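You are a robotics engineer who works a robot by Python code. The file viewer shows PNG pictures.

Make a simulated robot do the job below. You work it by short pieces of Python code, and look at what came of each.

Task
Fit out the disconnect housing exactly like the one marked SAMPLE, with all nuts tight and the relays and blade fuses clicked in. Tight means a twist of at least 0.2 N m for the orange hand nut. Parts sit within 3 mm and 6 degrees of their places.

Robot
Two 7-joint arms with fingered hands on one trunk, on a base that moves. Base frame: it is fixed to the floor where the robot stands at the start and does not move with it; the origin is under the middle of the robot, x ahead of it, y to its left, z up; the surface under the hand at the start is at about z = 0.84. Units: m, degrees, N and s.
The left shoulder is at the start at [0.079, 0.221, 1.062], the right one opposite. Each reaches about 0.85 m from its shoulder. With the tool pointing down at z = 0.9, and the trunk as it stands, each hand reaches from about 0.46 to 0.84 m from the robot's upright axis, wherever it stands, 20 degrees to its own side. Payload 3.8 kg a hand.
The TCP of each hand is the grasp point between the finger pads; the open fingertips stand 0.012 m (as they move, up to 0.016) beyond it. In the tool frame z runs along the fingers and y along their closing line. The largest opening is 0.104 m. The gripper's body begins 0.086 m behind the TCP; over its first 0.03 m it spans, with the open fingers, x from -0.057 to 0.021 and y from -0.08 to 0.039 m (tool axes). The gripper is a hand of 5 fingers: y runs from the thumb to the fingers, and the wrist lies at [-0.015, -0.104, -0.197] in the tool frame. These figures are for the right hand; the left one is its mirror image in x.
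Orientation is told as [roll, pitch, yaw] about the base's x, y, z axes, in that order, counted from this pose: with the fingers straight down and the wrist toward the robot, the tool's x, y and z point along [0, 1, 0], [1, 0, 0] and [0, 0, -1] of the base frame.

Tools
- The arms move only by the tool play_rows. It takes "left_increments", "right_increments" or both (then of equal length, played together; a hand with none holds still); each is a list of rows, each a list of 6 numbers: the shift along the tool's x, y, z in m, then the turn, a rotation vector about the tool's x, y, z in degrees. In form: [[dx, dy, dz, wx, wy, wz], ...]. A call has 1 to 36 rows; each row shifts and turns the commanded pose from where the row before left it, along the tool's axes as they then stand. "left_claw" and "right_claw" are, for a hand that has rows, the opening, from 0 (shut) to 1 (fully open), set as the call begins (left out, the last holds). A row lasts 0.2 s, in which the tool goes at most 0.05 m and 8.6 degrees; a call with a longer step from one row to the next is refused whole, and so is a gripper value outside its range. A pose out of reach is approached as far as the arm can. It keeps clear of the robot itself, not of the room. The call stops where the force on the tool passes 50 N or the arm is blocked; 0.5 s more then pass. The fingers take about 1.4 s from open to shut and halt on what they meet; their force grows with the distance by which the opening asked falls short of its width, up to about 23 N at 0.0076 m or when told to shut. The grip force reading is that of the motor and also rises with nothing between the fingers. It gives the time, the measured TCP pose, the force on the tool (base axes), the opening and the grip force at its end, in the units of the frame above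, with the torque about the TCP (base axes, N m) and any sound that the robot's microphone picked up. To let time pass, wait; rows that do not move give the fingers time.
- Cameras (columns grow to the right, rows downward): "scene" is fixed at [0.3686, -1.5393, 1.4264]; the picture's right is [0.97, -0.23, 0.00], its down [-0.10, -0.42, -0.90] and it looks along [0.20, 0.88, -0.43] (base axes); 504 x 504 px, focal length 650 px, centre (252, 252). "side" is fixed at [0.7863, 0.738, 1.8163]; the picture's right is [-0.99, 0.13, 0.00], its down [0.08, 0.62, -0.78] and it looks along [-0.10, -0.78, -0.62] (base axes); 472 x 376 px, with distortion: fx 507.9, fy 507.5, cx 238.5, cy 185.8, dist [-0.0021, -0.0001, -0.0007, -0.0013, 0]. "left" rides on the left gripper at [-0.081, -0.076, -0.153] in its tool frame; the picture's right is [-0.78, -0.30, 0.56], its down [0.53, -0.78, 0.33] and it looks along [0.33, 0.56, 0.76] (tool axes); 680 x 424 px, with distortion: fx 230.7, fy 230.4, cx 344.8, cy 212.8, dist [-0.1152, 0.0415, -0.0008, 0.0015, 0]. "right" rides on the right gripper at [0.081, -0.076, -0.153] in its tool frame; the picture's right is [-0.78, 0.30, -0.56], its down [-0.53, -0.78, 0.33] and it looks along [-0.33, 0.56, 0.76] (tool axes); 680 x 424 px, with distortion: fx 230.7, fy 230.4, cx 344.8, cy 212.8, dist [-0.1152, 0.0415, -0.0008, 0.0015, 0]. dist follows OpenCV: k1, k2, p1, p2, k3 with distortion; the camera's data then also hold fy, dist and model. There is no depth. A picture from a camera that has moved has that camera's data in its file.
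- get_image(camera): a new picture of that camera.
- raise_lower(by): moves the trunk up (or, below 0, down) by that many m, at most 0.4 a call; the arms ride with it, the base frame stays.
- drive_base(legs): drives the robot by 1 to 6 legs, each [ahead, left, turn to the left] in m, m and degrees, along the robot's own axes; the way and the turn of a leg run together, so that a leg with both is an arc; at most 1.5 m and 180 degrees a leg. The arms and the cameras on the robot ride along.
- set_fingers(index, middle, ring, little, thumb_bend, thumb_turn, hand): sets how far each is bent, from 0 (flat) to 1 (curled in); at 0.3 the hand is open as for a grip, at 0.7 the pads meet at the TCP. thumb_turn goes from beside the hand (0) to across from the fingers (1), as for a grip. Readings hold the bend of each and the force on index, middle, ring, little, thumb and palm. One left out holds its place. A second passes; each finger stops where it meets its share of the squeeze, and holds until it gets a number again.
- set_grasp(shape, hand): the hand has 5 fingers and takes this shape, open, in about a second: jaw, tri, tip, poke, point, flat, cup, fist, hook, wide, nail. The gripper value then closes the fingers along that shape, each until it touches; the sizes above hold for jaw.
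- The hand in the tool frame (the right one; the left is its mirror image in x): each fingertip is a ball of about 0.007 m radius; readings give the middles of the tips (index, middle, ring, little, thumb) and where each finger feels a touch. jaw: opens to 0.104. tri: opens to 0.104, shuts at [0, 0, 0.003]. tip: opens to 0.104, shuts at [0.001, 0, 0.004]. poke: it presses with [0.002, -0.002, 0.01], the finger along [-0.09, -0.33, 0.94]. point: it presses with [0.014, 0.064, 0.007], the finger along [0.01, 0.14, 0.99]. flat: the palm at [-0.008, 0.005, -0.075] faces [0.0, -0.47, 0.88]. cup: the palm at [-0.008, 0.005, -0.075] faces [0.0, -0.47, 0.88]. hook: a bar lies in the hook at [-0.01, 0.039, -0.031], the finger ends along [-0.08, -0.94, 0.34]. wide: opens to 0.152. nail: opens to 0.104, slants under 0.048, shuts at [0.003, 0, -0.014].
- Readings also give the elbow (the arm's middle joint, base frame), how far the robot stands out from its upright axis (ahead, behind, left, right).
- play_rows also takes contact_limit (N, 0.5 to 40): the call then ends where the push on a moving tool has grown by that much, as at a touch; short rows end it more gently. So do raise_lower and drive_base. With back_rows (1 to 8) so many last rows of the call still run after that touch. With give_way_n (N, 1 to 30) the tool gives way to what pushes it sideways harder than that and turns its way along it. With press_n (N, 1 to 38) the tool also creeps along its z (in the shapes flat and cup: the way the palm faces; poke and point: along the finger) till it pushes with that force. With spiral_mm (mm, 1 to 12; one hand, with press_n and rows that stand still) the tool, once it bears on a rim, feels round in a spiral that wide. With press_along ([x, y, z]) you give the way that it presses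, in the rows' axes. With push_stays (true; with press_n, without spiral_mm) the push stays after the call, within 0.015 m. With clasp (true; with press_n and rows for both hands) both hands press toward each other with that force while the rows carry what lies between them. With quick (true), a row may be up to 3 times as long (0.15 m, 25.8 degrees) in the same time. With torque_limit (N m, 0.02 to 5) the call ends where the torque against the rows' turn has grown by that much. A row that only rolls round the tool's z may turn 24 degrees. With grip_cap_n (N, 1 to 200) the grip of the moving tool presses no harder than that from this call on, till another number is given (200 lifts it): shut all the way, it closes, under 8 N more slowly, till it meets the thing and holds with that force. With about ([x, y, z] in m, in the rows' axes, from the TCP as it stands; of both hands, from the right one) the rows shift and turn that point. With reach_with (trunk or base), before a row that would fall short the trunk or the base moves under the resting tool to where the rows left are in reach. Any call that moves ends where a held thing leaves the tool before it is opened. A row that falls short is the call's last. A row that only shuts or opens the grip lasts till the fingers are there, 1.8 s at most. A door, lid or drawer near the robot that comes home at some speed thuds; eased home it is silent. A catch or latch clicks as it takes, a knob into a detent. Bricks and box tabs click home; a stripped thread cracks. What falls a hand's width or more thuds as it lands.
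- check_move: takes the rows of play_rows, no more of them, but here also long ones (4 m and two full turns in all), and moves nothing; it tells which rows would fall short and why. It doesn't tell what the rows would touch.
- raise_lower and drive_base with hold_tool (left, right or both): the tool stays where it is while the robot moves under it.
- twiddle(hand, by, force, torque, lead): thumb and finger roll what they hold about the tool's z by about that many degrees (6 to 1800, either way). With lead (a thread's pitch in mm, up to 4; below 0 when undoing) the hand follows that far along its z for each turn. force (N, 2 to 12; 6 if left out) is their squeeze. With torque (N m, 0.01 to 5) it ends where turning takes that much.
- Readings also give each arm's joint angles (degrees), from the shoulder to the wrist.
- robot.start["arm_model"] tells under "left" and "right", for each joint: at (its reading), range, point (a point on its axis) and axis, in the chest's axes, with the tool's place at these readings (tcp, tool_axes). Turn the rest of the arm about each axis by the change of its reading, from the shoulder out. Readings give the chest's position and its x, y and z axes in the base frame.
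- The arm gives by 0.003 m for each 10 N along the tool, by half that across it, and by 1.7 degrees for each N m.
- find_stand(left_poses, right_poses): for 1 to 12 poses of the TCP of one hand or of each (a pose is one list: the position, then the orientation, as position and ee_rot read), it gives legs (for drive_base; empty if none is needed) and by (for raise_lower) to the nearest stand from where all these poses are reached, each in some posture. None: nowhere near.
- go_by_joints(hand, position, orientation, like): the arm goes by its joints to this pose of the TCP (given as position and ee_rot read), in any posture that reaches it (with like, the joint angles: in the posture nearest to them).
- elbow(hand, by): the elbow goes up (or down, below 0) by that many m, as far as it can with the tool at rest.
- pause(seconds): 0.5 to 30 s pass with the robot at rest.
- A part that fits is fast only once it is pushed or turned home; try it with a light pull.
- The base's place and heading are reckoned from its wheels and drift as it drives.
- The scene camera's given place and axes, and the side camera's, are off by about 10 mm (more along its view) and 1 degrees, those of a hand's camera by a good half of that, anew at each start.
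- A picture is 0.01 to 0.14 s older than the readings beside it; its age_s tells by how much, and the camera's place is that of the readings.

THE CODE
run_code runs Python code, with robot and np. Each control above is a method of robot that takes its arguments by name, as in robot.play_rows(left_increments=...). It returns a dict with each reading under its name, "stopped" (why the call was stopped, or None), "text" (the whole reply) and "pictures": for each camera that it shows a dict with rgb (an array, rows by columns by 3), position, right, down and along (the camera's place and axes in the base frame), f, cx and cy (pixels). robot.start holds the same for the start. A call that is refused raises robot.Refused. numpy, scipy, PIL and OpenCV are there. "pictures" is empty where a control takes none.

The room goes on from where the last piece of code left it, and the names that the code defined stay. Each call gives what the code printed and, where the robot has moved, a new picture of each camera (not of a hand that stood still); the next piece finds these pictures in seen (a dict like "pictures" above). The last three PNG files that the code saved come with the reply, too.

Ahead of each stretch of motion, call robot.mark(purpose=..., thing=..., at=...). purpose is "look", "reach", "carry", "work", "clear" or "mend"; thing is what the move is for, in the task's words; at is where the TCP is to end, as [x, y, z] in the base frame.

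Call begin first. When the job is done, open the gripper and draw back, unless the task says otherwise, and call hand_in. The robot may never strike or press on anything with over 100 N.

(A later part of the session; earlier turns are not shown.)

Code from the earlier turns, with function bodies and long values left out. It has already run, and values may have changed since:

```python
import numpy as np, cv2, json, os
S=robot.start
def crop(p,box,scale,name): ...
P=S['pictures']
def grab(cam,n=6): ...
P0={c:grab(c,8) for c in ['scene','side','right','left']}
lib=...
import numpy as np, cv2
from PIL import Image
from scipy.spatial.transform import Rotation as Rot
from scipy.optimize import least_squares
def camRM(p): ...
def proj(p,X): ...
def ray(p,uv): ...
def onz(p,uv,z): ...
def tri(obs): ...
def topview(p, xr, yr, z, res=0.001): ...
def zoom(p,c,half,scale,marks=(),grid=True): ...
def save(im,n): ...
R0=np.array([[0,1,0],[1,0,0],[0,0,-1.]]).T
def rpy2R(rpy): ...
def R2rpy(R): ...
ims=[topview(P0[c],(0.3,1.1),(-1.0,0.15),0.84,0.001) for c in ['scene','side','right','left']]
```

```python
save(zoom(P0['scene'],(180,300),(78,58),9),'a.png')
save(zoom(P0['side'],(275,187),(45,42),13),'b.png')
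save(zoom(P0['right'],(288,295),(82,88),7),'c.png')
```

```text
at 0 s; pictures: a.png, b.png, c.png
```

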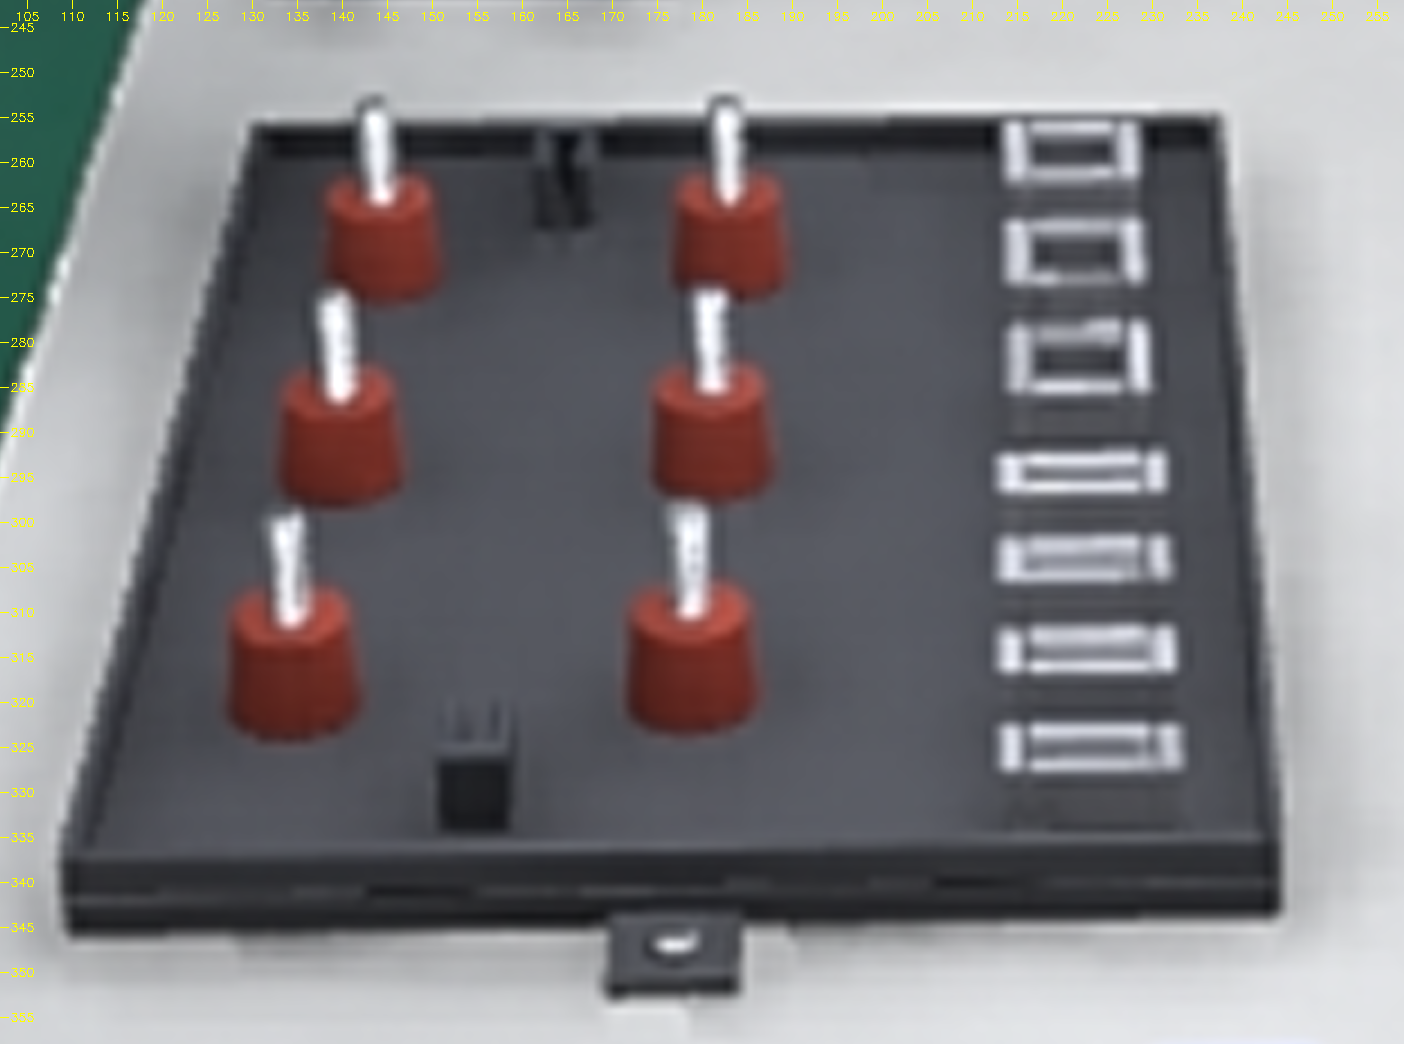

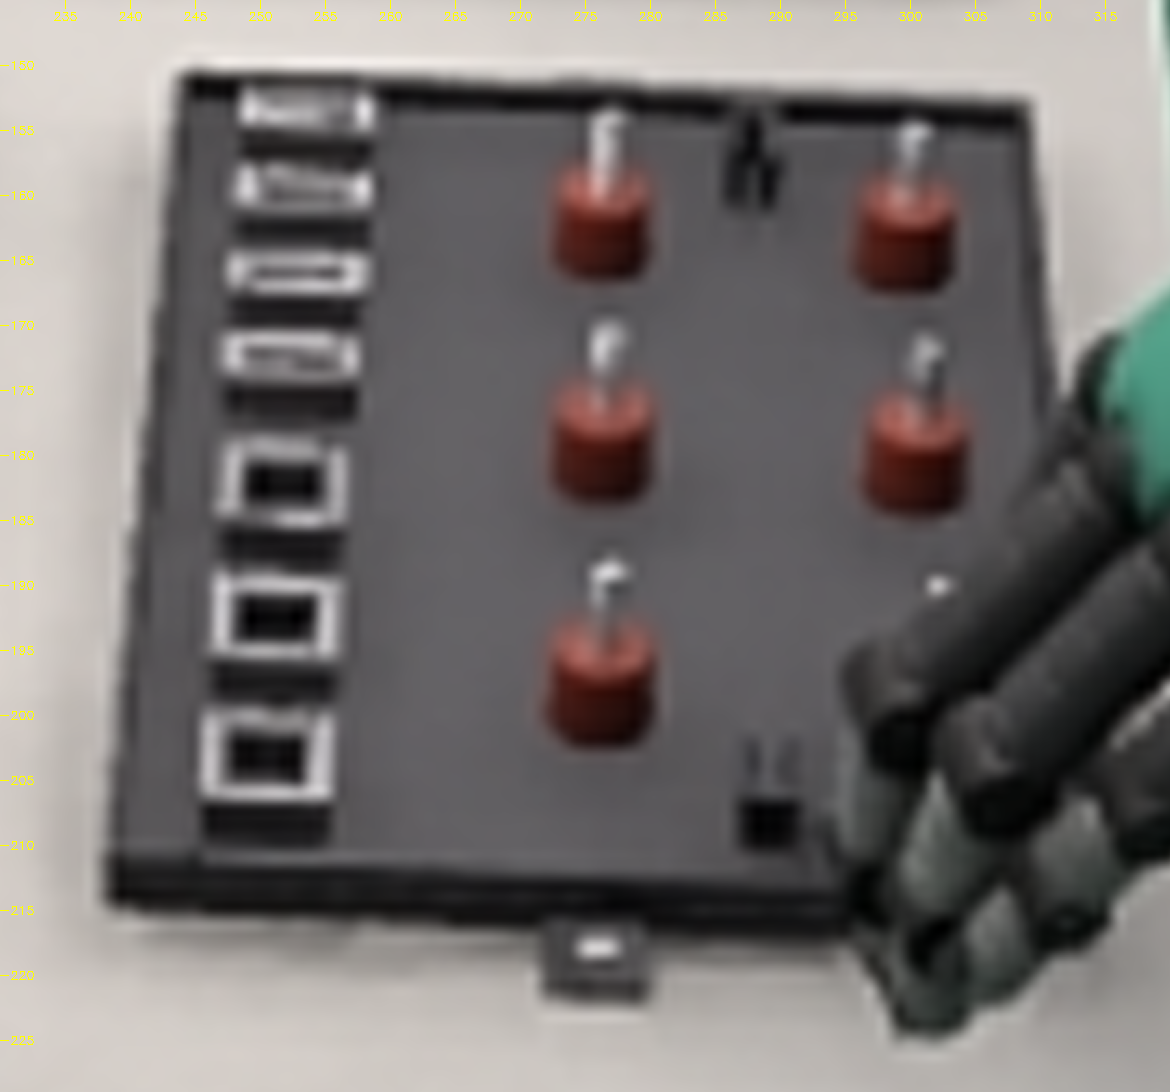

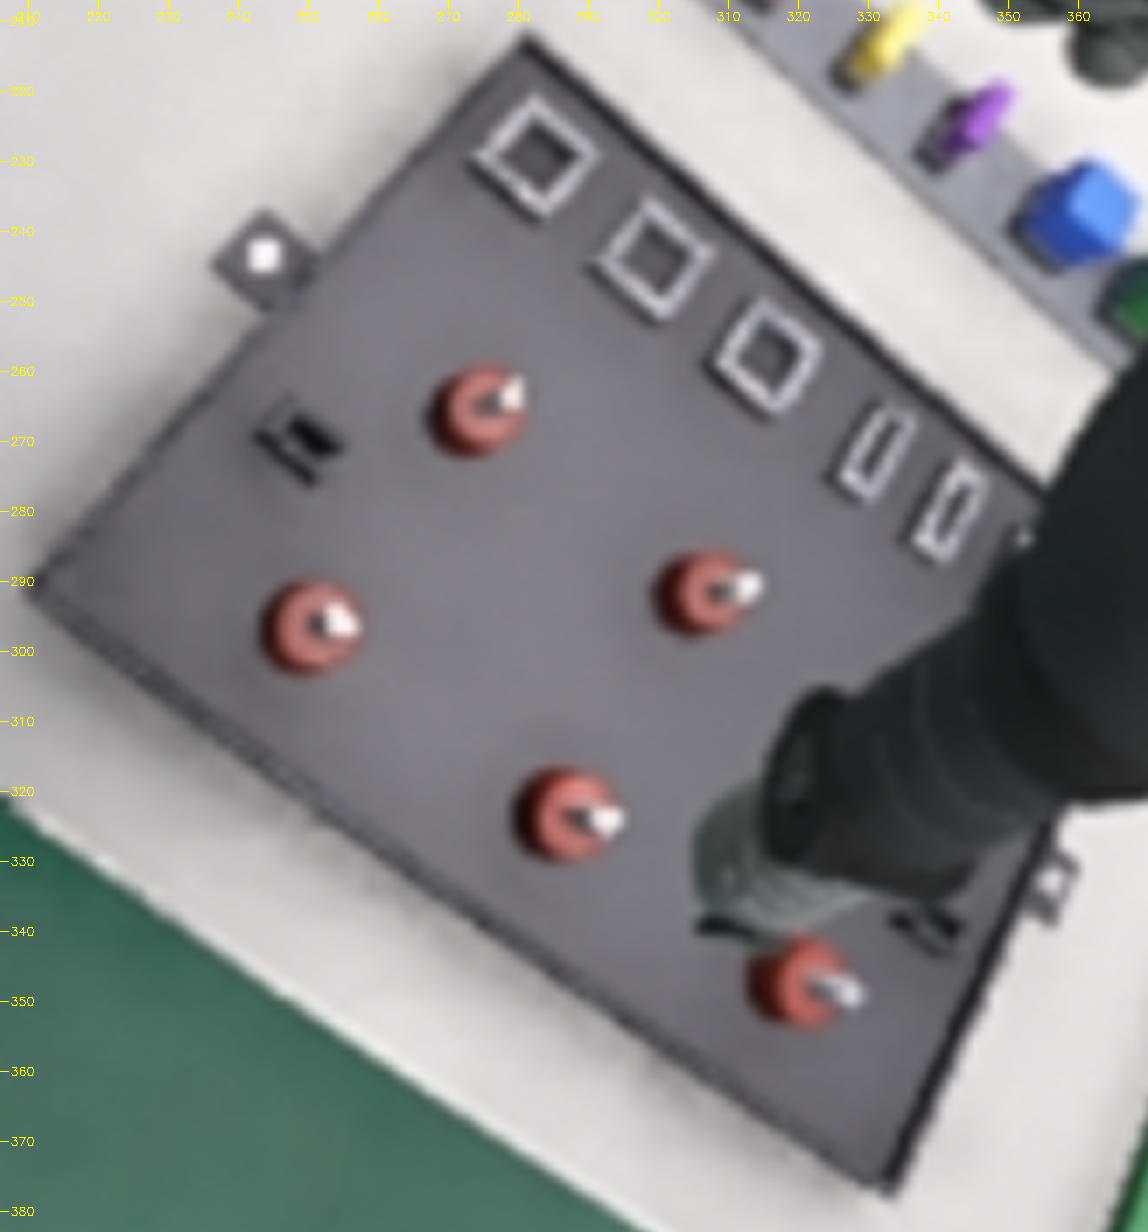

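```python
OBS={}  # name -> {imgkey: uv}
IM={'scene0':P0['scene'],'side0':P0['side'],'right0':P0['right'],'left0':P0['left']}
def add(key,u0,v0,s,d):
    for n,(x,y) in d.items(): OBS.setdefault(n,{})[key]=np.array([u0+x/s,v0+y/s])
add('scene0',102,242,9,dict(tNL=(374,102),tFL=(724,99),tNM=(336,296),tFM=(710,292),tNR=(285,517),tFR=(688,509),
 bNL=(381,196),bFL=(729,194),bNM=(340,394),bFM=(712,386),bNR=(291,617),bFR=(691,608),
 S1=(1071,151),S2=(1074,251),S3=(1078,357),S4=(1082,471),S5=(1084,558),S6=(1087,650),S7=(1091,747),
 cNL=(252,122),cFL=(1221,113),cNR=(60,852),cFR=(1281,834),scR=(677,939)))
add('side0',230,145,13,dict(tFR=(611,119),tNR=(915,131),tFM=(610,333),tNM=(927,348),tFL=(610,573),tNL=(937,585),
 bFR=(604,192),bNR=(905,203),bFM=(604,410),bNM=(918,421),bFL=(603,648),
 S7=(306,110),S6=(303,188),S5=(297,272),S4=(290,353),S3=(283,482),S2=(275,615),S1=(266,756),
 cFR=(182,71),cNR=(1030,101),cFL=(105,858),scL=(597,947)))
add('right0',206,207,7,dict(tFL=(513,394),tNL=(340,622),tFM=(747,585),tNM=(606,820),tNR=(847,993),
 bFL=(487,405),bNL=(319,624),bFM=(714,592),bNM=(575,816),bNR=(808,985),
 S1=(538,155),S2=(655,260),S3=(768,356),S4=(876,452),S5=(949,510),cFL=(527,33),cNL=(22,592),cNR=(892,1198),scL=(263,255),scR=(1052,880)))
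save(zoom(P0['scene'],(195,220),(70,32),10),'a.png')
save(zoom(P0['scene'],(355,275),(92,85),7),'b.png')
save(zoom(P0['side'],(205,232),(125,95),5.5),'c.png')
```

```text
at 0 s; pictures: a.png, b.png, c.png
```

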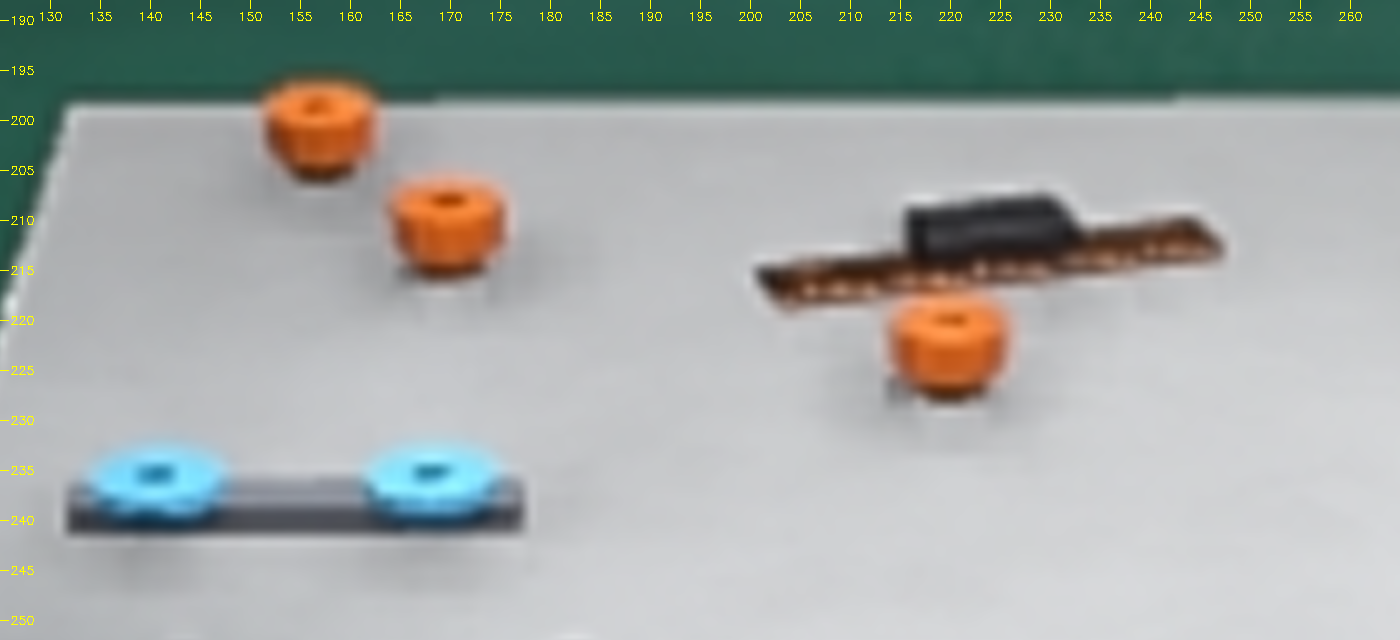

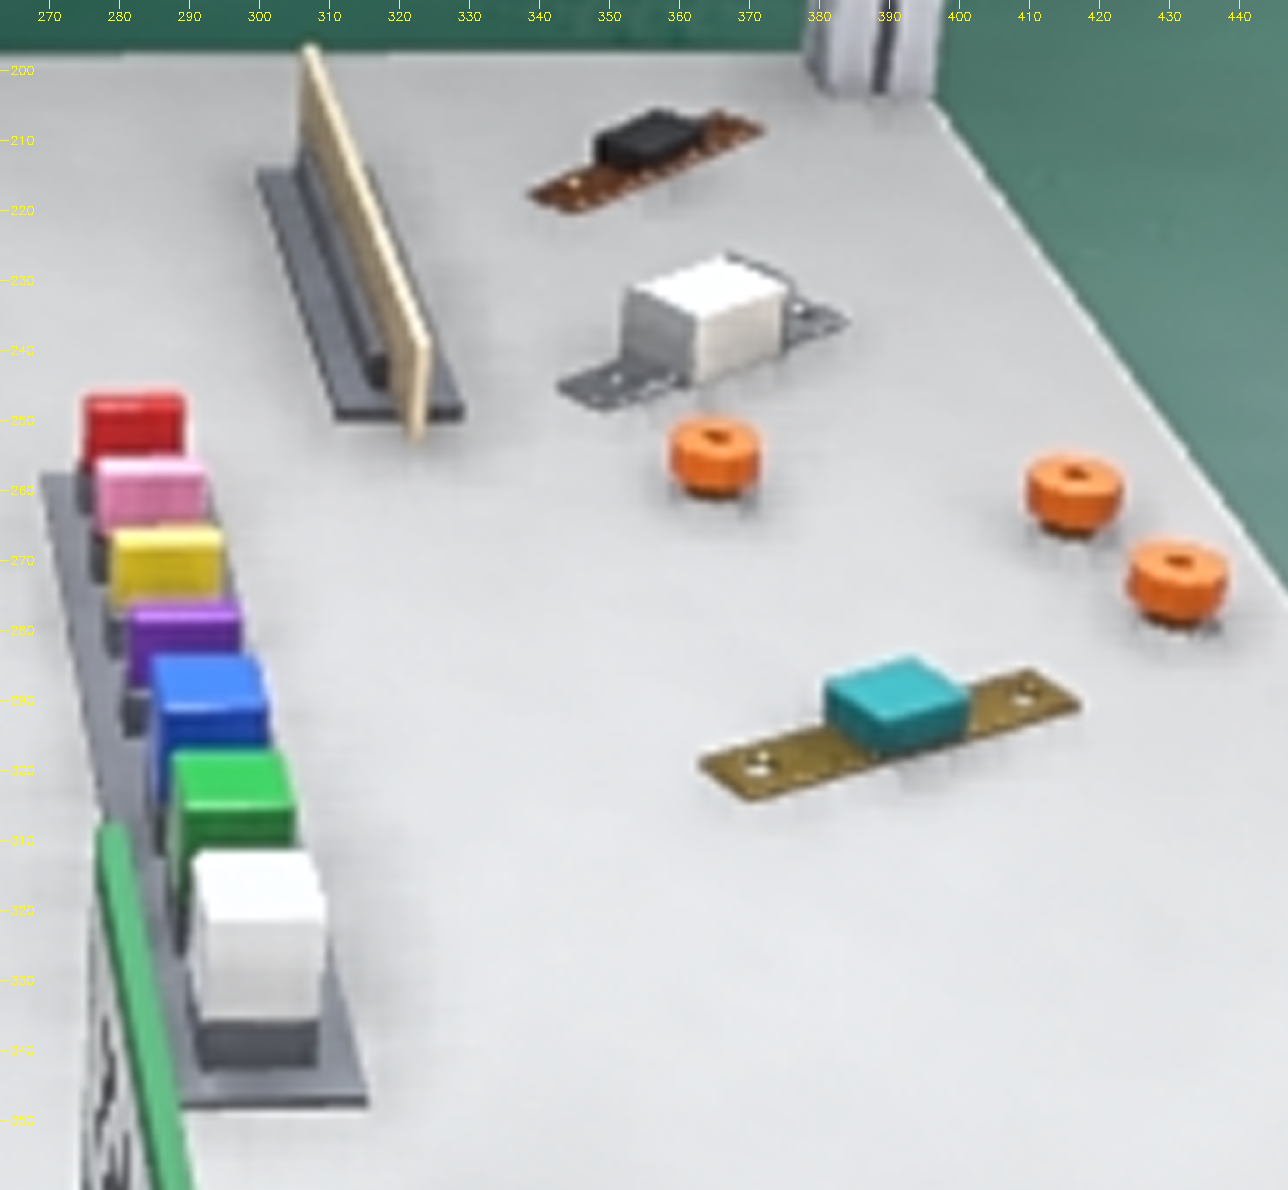

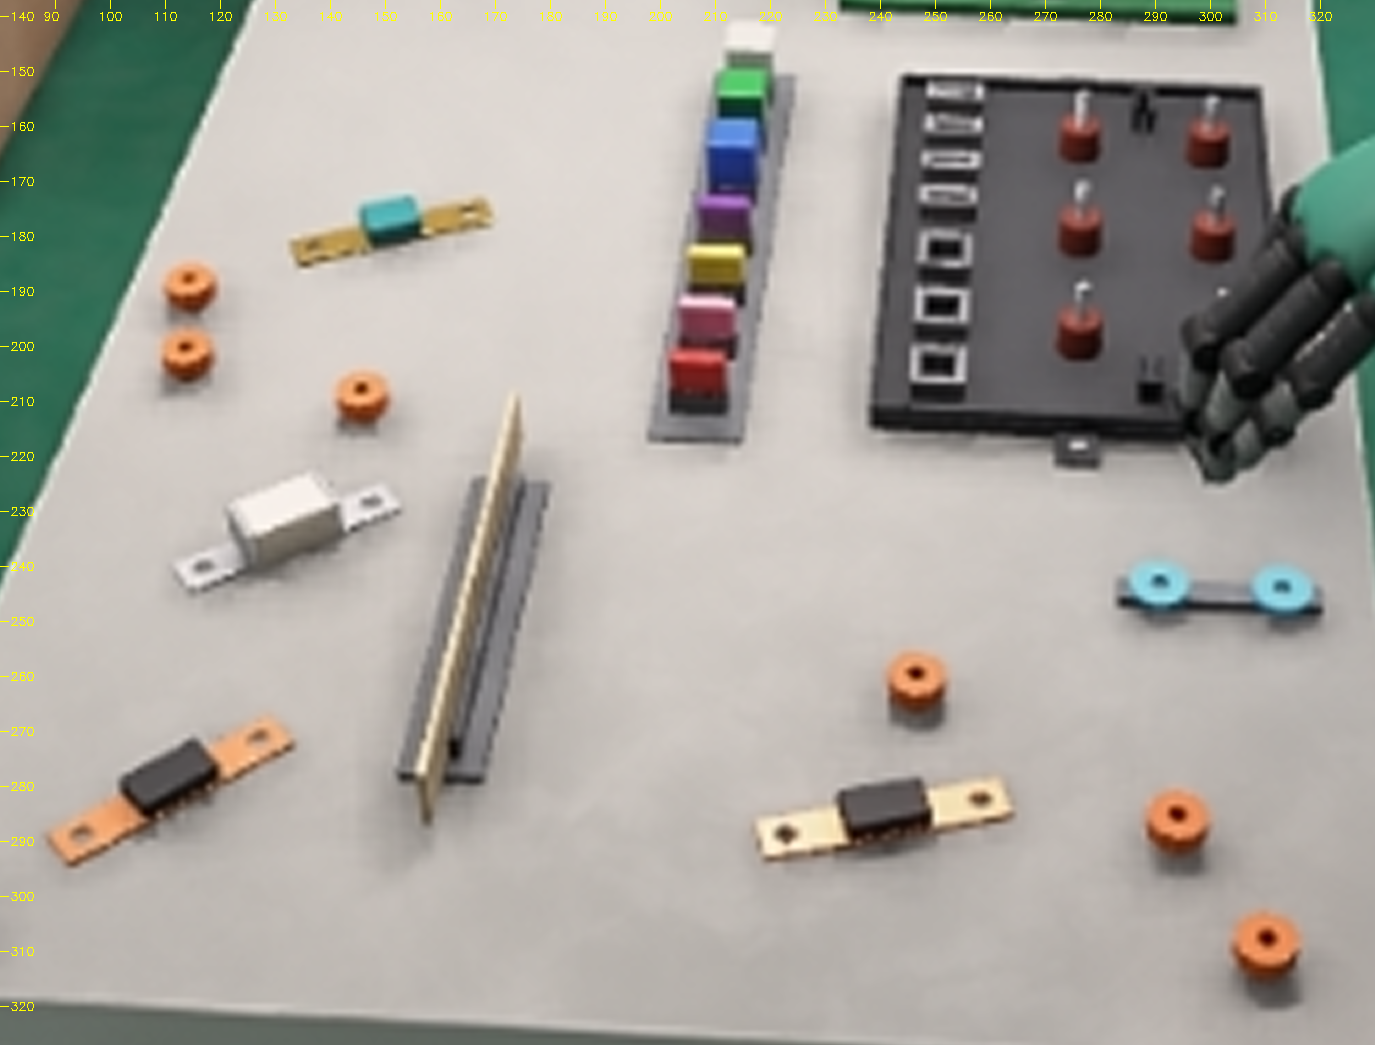

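```python
save(zoom(P0['right'],(122,190),(105,80),6),'a.png')
save(zoom(P0['right'],(312,160),(78,100),6),'b.png')
save(zoom(P0['left'],(525,155),(155,155),4.2),'c.png')
```

```text
at 0 s; pictures: a.png, b.png, c.png
```

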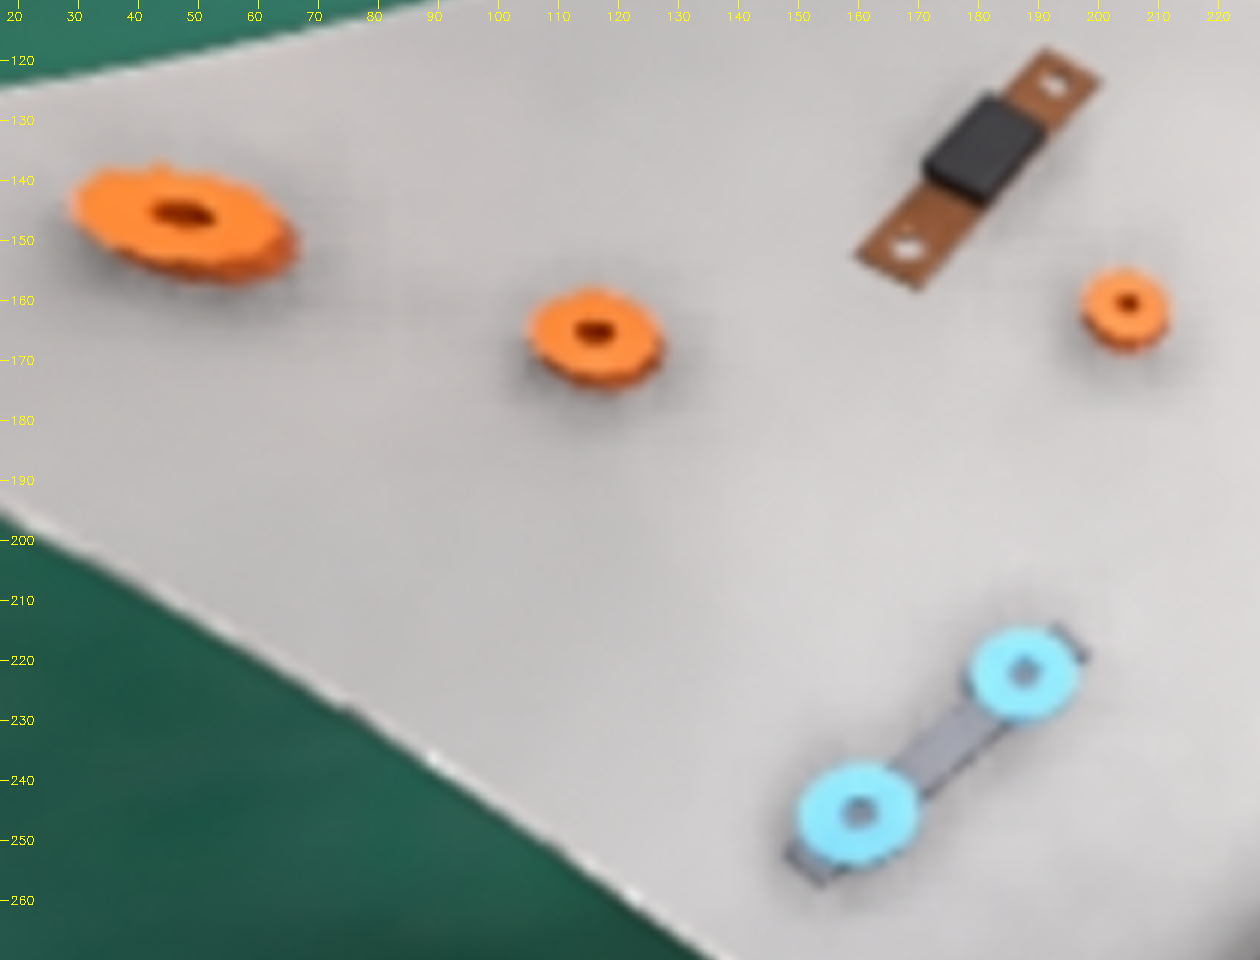

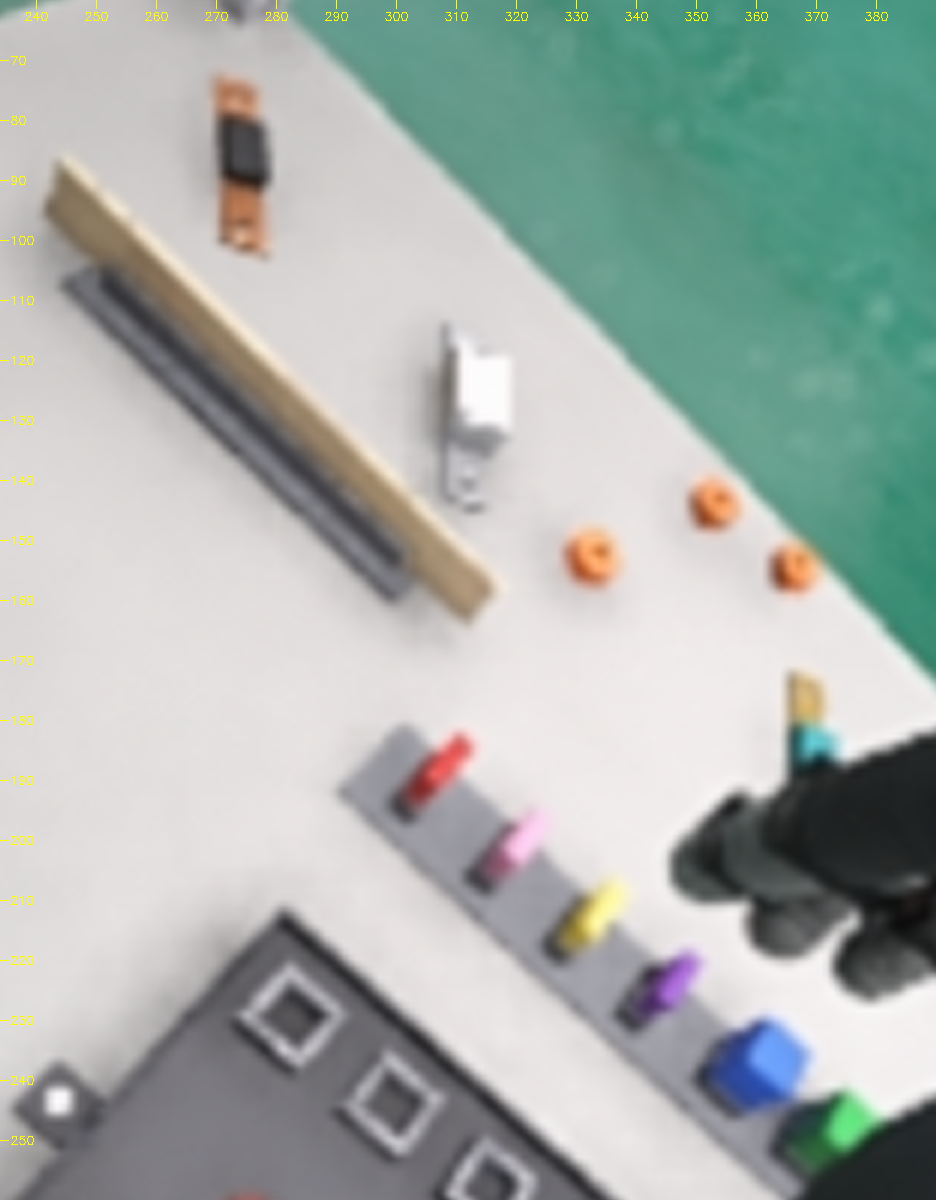

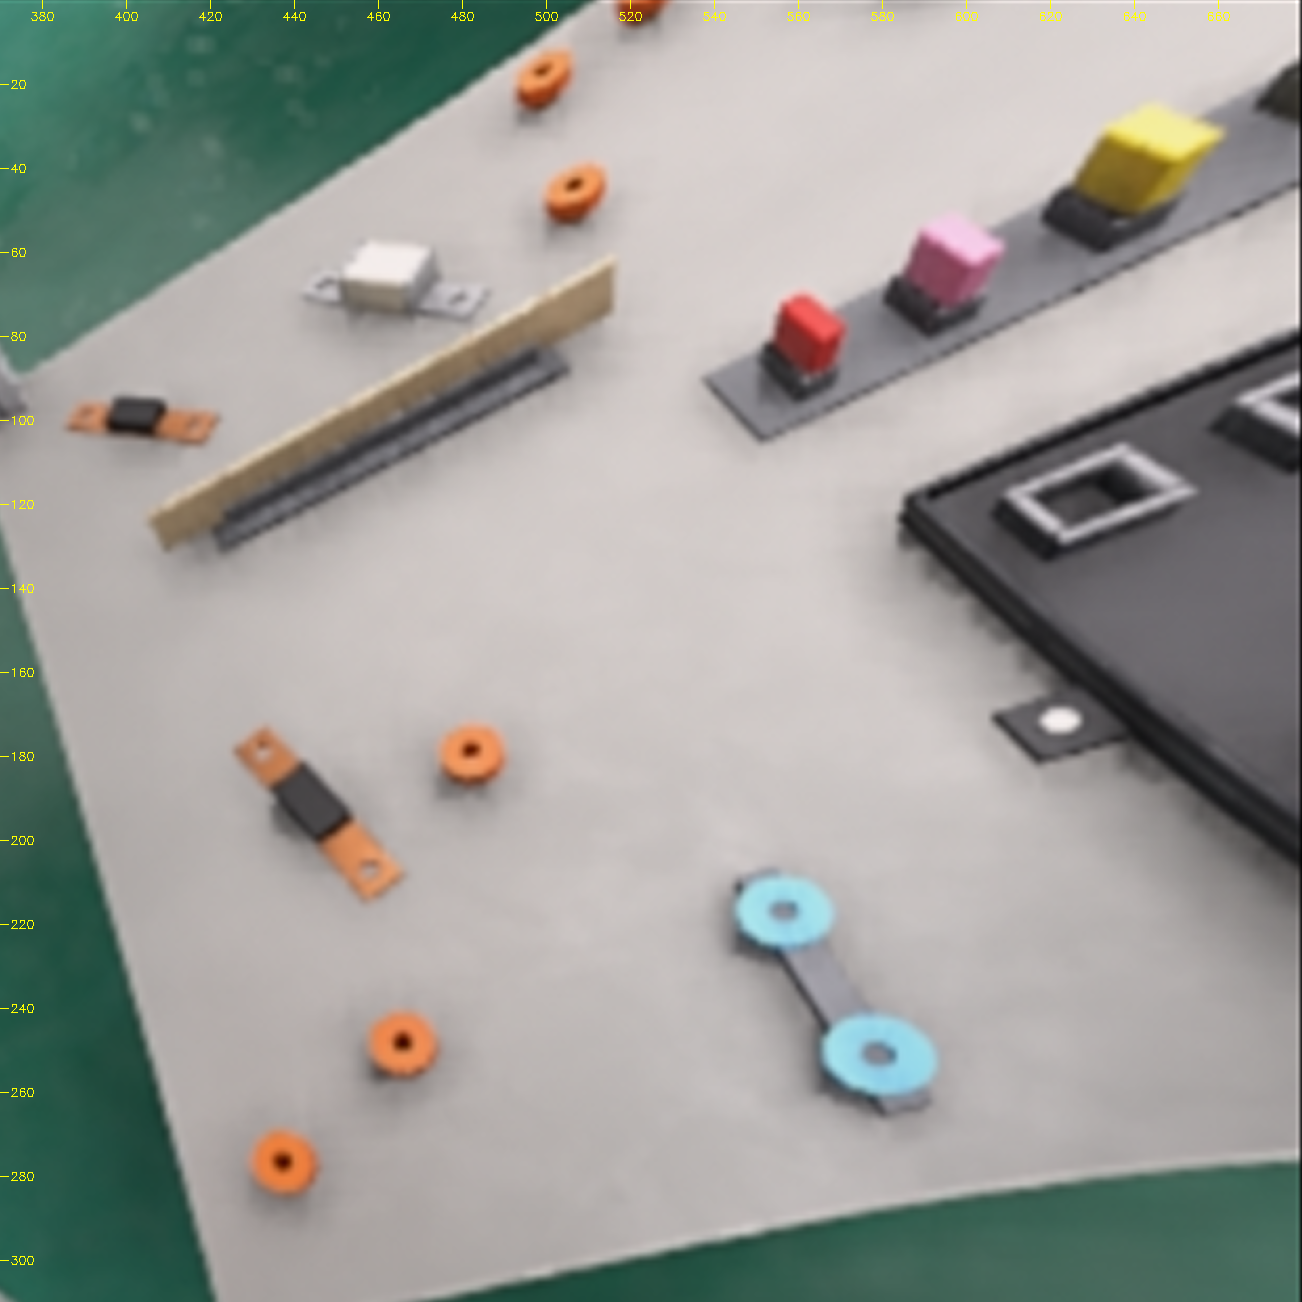

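```python
add('scene0',125,188,10,dict(n1=(318,106),n2=(449,201),n3=(951,320),w1=(156,474),w2=(432,471)))
add('scene0',263,190,7,dict(n4=(716,436),n5=(1076,473),n6=(1180,561),TEa=(760,765),TEb=(1024,692),WHa=(617,378),WHb=(800,308),K2a=(574,181),BtL=(310,46),BtR=(422,341),BbR=(415,438),red=(134,400),pink=(152,465),yellow=(166,535),purple=(185,609),blue=(208,682),green=(233,778),white=(259,886)))
add('side0',80,137,5.5,dict(n1=(1267,938),n2=(1178,814),n3=(916,673),n4=(361,388),n5=(184,347),n6=(188,279),w1=(1282,586),w2=(1160,581),K1a=(980,798),K1b=(786,833),K2a=(259,737),K2b=(81,833),WHa=(371,501),WHb=(203,567),TEa=(470,211),TEb=(313,245),BtR=(516,394),BtL=(424,768),BbL=(427,824),red=(697,356),pink=(707,302),yellow=(716,250),purple=(724,202),blue=(733,132),green=(742,83),white=(751,38)))
add('right0',17,110,6,dict(n1=(183,214),n2=(594,332),n3=(1128,303),w1=(859,812),w2=(1024,672),K1a=(907,245),K1b=(1054,82)))
add('right0',234,60,6,dict(n4=(595,552),n5=(715,498),n6=(797,564),K2a=(242,234),WHa=(470,486),BtL=(62,160),BtR=(500,588),BbR=(470,622),BbL=(46,208),red=(448,757),pink=(524,833),yellow=(604,902),purple=(677,974),blue=(779,1053),green=(852,1118)))
add('left0',370,0,4.2,dict(n1=(283,1161),n2=(403,1042),n3=(471,750),n4=(574,185),n5=(543,71),w1=(879,1053),w2=(784,911),K1a=(369,867),K1b=(262,749),K2a=(196,425),K2b=(88,416),WHa=(460,298),WHb=(326,288),scL=(1060,720),S1=(1094,493),cFL=(906,497),BtL=(150,519),BtR=(614,258),BbL=(166,550),red=(812,314),pink=(958,238),yellow=(1163,127)))
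CAMS=['scene','side','right','left']
CAL={c:np.zeros(8) for c in CAMS}   # dpos(cam axes), drot(cam axes, rad), dcx, dcy
def camof(k): return [c for c in CAMS if k.startswith(c)][0]
def corr(p,cal):
    M=camRM(p); q=dict(p)
    q['position']=np.asarray(p['position'])+cal[:3]@M
    M2=Rot.from_rotvec(cal[3:6]).as_matrix().T@M
    q['right'],q['down'],q['along']=M2; q['cx']=p['cx']-0.5+cal[6]; q['cy']=p['cy']-0.5+cal[7]
    return q
names=[n for n in OBS if len(OBS[n])>=2]
PT={n:tri([(IM[k],uv) for k,uv in OBS[n].items()])[0] for n in names}
def unpack(x):
    return {c:x[8*i:8*i+8] for i,c in enumerate(CAMS)},dict(zip(names,x[32:].reshape(-1,3)))
def res(x,detail=False):
    cal,pt=unpack(x); r=[]; det=[]
    for k in IM:
        ns=[n for n in names if k in OBS[n]]
        e=proj(corr(IM[k],cal[camof(k)]),np.array([pt[n] for n in ns]))-np.array([OBS[n][k] for n in ns])
        r.append(e.ravel()/0.3); det+=[(k,n,ee) for n,ee in zip(ns,e)]
    for c in CAMS:
        s=1 if c in('scene','side') else 0.55
        r+=[cal[c][:3]/(0.008*s),cal[c][3:6]/(np.radians(0.8)*s),cal[c][6:]/0.4]
    for grp in (['n%d'%i for i in range(1,7)],['K1a','K1b','K2a','K2b','WHa','WHb','TEa','TEb'],[n for n in names if n[0]=='t'],[n for n in names if n[0]=='b' and n!='blue'],['S1','S2','S3'],['S4','S5','S6','S7'],['w1','w2']):
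        z=np.array([pt[n][2] for n in grp]); r.append((z-z.mean())/0.0004)
    return det if detail else np.concatenate(r)
x0=np.concatenate([np.zeros(32)]+[PT[n] for n in names])
sol=least_squares(res,x0,loss='soft_l1',f_scale=1.5,x_scale='jac')
CAL,PT=unpack(sol.x)
for c in CAMS: print(c,CAL[c][:3]*1000,np.degrees(CAL[c][3:6]),CAL[c][6:])
for n in names: print(n,PT[n])
print([(k,n,e.round(1)) for k,n,e in res(sol.x,True) if np.linalg.norm(e)>0.7])
```

```text
scene [-0.9446 -5.4174  3.9373] [-0.0177  1.3235 -0.2544] [-0.0258 -0.0004]
side [-11.7327   2.1115  -5.7335] [ 0.0173  0.4918 -0.2403] [ 0.002  -0.0058]
right [ 1.9067 -0.9251 -1.7207] [0.6335 0.2919 0.0488] [-0.2823  0.0017]
left [8.1696 2.5409 0.377 ] [-0.5705 -0.2727 -0.1347] [-0.0472  0.15  ]
tNL [ 0.4519 -0.3811  0.8855]
tFL [ 0.5257 -0.3953  0.8854]
tNM [ 0.4351 -0.4693  0.8853]
tFM [ 0.5089 -0.4835  0.8853]
tNR [ 0.4178 -0.557   0.8852]
tFR [ 0.4917 -0.5711  0.8853]
bNL [ 0.4521 -0.3808  0.8632]
bFL [ 0.526  -0.3953  0.863 ]
bNM [ 0.435  -0.4693  0.8631]
bFM [ 0.5087 -0.4833  0.8632]
bNR [ 0.4176 -0.5568  0.8631]
bFR [ 0.4918 -0.5705  0.8632]
S1 [ 0.6062 -0.3752  0.8555]
S2 [ 0.5964 -0.4249  0.8556]
S3 [ 0.5871 -0.4735  0.8557]
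S4 [ 0.5774 -0.5226  0.8563]
S5 [ 0.571  -0.5561  0.8562]
S6 [ 0.5644 -0.5909  0.8563]
S7 [ 0.558  -0.625   0.8562]
cNL [ 0.4293 -0.3116  0.851 ]
cFL [ 0.6457 -0.3521  0.849 ]
cNR [ 0.3715 -0.6125  0.8523]
cFR [ 0.587  -0.6538  0.851 ]
scR [ 0.4771 -0.6478  0.8408]
scL [ 0.5406 -0.32    0.8392]
n1 [0.5218 0.0113 0.8493]
n2 [ 0.5446 -0.0608  0.8493]
n3 [ 0.6489 -0.1604  0.8494]
w1 [ 0.4615 -0.2     0.8451]
w2 [ 0.5205 -0.2111  0.845 ]
n4 [ 0.9103 -0.3985  0.8494]
n5 [ 1.0047 -0.4449  0.8493]
n6 [ 1.0064 -0.5045  0.8493]
TEa [ 0.8519 -0.5661  0.836 ]
TEb [ 0.9401 -0.544   0.8359]
WHa [ 0.9073 -0.3271  0.8359]
WHb [ 0.9881 -0.287   0.8359]
K2a [ 0.956  -0.1702  0.836 ]
BtL [ 0.8778 -0.108   0.8711]
BtR [ 0.8287 -0.3615  0.8718]
BbR [ 0.8282 -0.3628  0.8409]
red [ 0.7336 -0.3792  0.8708]
pink [ 0.7251 -0.4228  0.8706]
yellow [ 0.7162 -0.4673  0.8715]
purple [ 0.7081 -0.5104  0.871 ]
blue [ 0.6972 -0.5655  0.8795]
green [ 0.6884 -0.613   0.8791]
white [ 0.6785 -0.663   0.8786]
K1a [ 0.6293 -0.0923  0.836 ]
K1b [ 0.7192 -0.0829  0.836 ]
K2b [ 1.0334 -0.1222  0.8359]
BbL [ 0.8795 -0.1061  0.8391]
[('right0', 'cFL', array([-0.7, -0.8])), ('right0', 'WHa', array([-0.7, -0.6])), ('right0', 'K2a', array([ 0.4, -1.2])), ('right0', 'yellow', array([0.1, 0.7])), ('right0', 'green', array([0., 1.]))]
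at 0 s; pictures: none, as the robot has not moved
```

```python
PT0={k:v.copy() for k,v in PT.items()}; CAL0={k:v.copy() for k,v in CAL.items()}
LK={}
for n in ['K1','K2','WH','TE']:
    a,b=PT[n+'a'],PT[n+'b']; LK[n]=((a+b)/2,np.degrees(np.arctan2(*(b-a)[[1,0]])),np.linalg.norm(b-a)); print(n,LK[n])
def pose(p,z,yaw): return [float(p[0]),float(p[1]),z,0,0,float(yaw)]
def fs(**k):
    try:
        r=robot.find_stand(**k); print(r['text'] if 'text' in r else r)
    except robot.Refused as e: print('refused',e)
hs=[pose(PT[n],0.88,-11) for n in ['tNL','tNR','tFL','tFR']]
print('R housing'); fs(right_poses=hs)
print('L housing'); fs(left_poses=hs)
print('R housing+far nuts'); fs(right_poses=hs+[pose(PT[n],0.845,0) for n in ['n4','n5','n6']])
print('L housing+K2'); fs(left_poses=hs+[pose(LK['K2'][0],0.84,-58)])
print('L K2'); fs(left_poses=[pose(LK['K2'][0],0.84,-58)])
print('L K2 WH TE'); fs(left_poses=[pose(LK[n][0],0.84,LK[n][1]-90) for n in ['K2','WH','TE']])
print('R far nuts'); fs(right_poses=[pose(PT[n],0.845,0) for n in ['n4','n5','n6']])
save(zoom(P0['side'],(350,240),(122,136),4.5),'a.png')
save(zoom(P0['side'],(200,330),(170,46),4),'b.png')
save(zoom(P0['scene'],(70,380),(70,124),4),'c.png')
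```

```text
K1 (array([ 0.6743, -0.0876,  0.836 ]), np.float64(6.013043998023754), np.float64(0.09043309773924586))
K2 (array([ 0.9947, -0.1462,  0.836 ]), np.float64(31.825922642912648), np.float64(0.09112196124769795))
WH (array([ 0.9477, -0.3071,  0.8359]), np.float64(26.388849446177897), np.float64(0.09026557255943365))
TE (array([ 0.896 , -0.5551,  0.836 ]), np.float64(14.09234574693981), np.float64(0.0909626661005057))
R housing
legs: []
by: 0.0
L housing
legs: [[0.0, -0.375, 0.0]]
by: 0.0
R housing+far nuts
legs: None
by: None
L housing+K2
legs: [[0.225, -0.15, 0.0], [0.0, 0.0, -60.0]]
by: 0.0
L K2
legs: [[0.3, -0.225, 0.0], [0.0, 0.0, -30.0]]
by: 0.0
L K2 WH TE
legs: [[0.3, -0.3, 0.0], [0.0, 0.0, -30.0]]
by: 0.0
R far nuts
legs: [[0.3, -0.225, 0.0], [0.0, 0.0, 15.0]]
by: 0.0
at 0 s; pictures: scene, side, a.png, b.png, c.png
```

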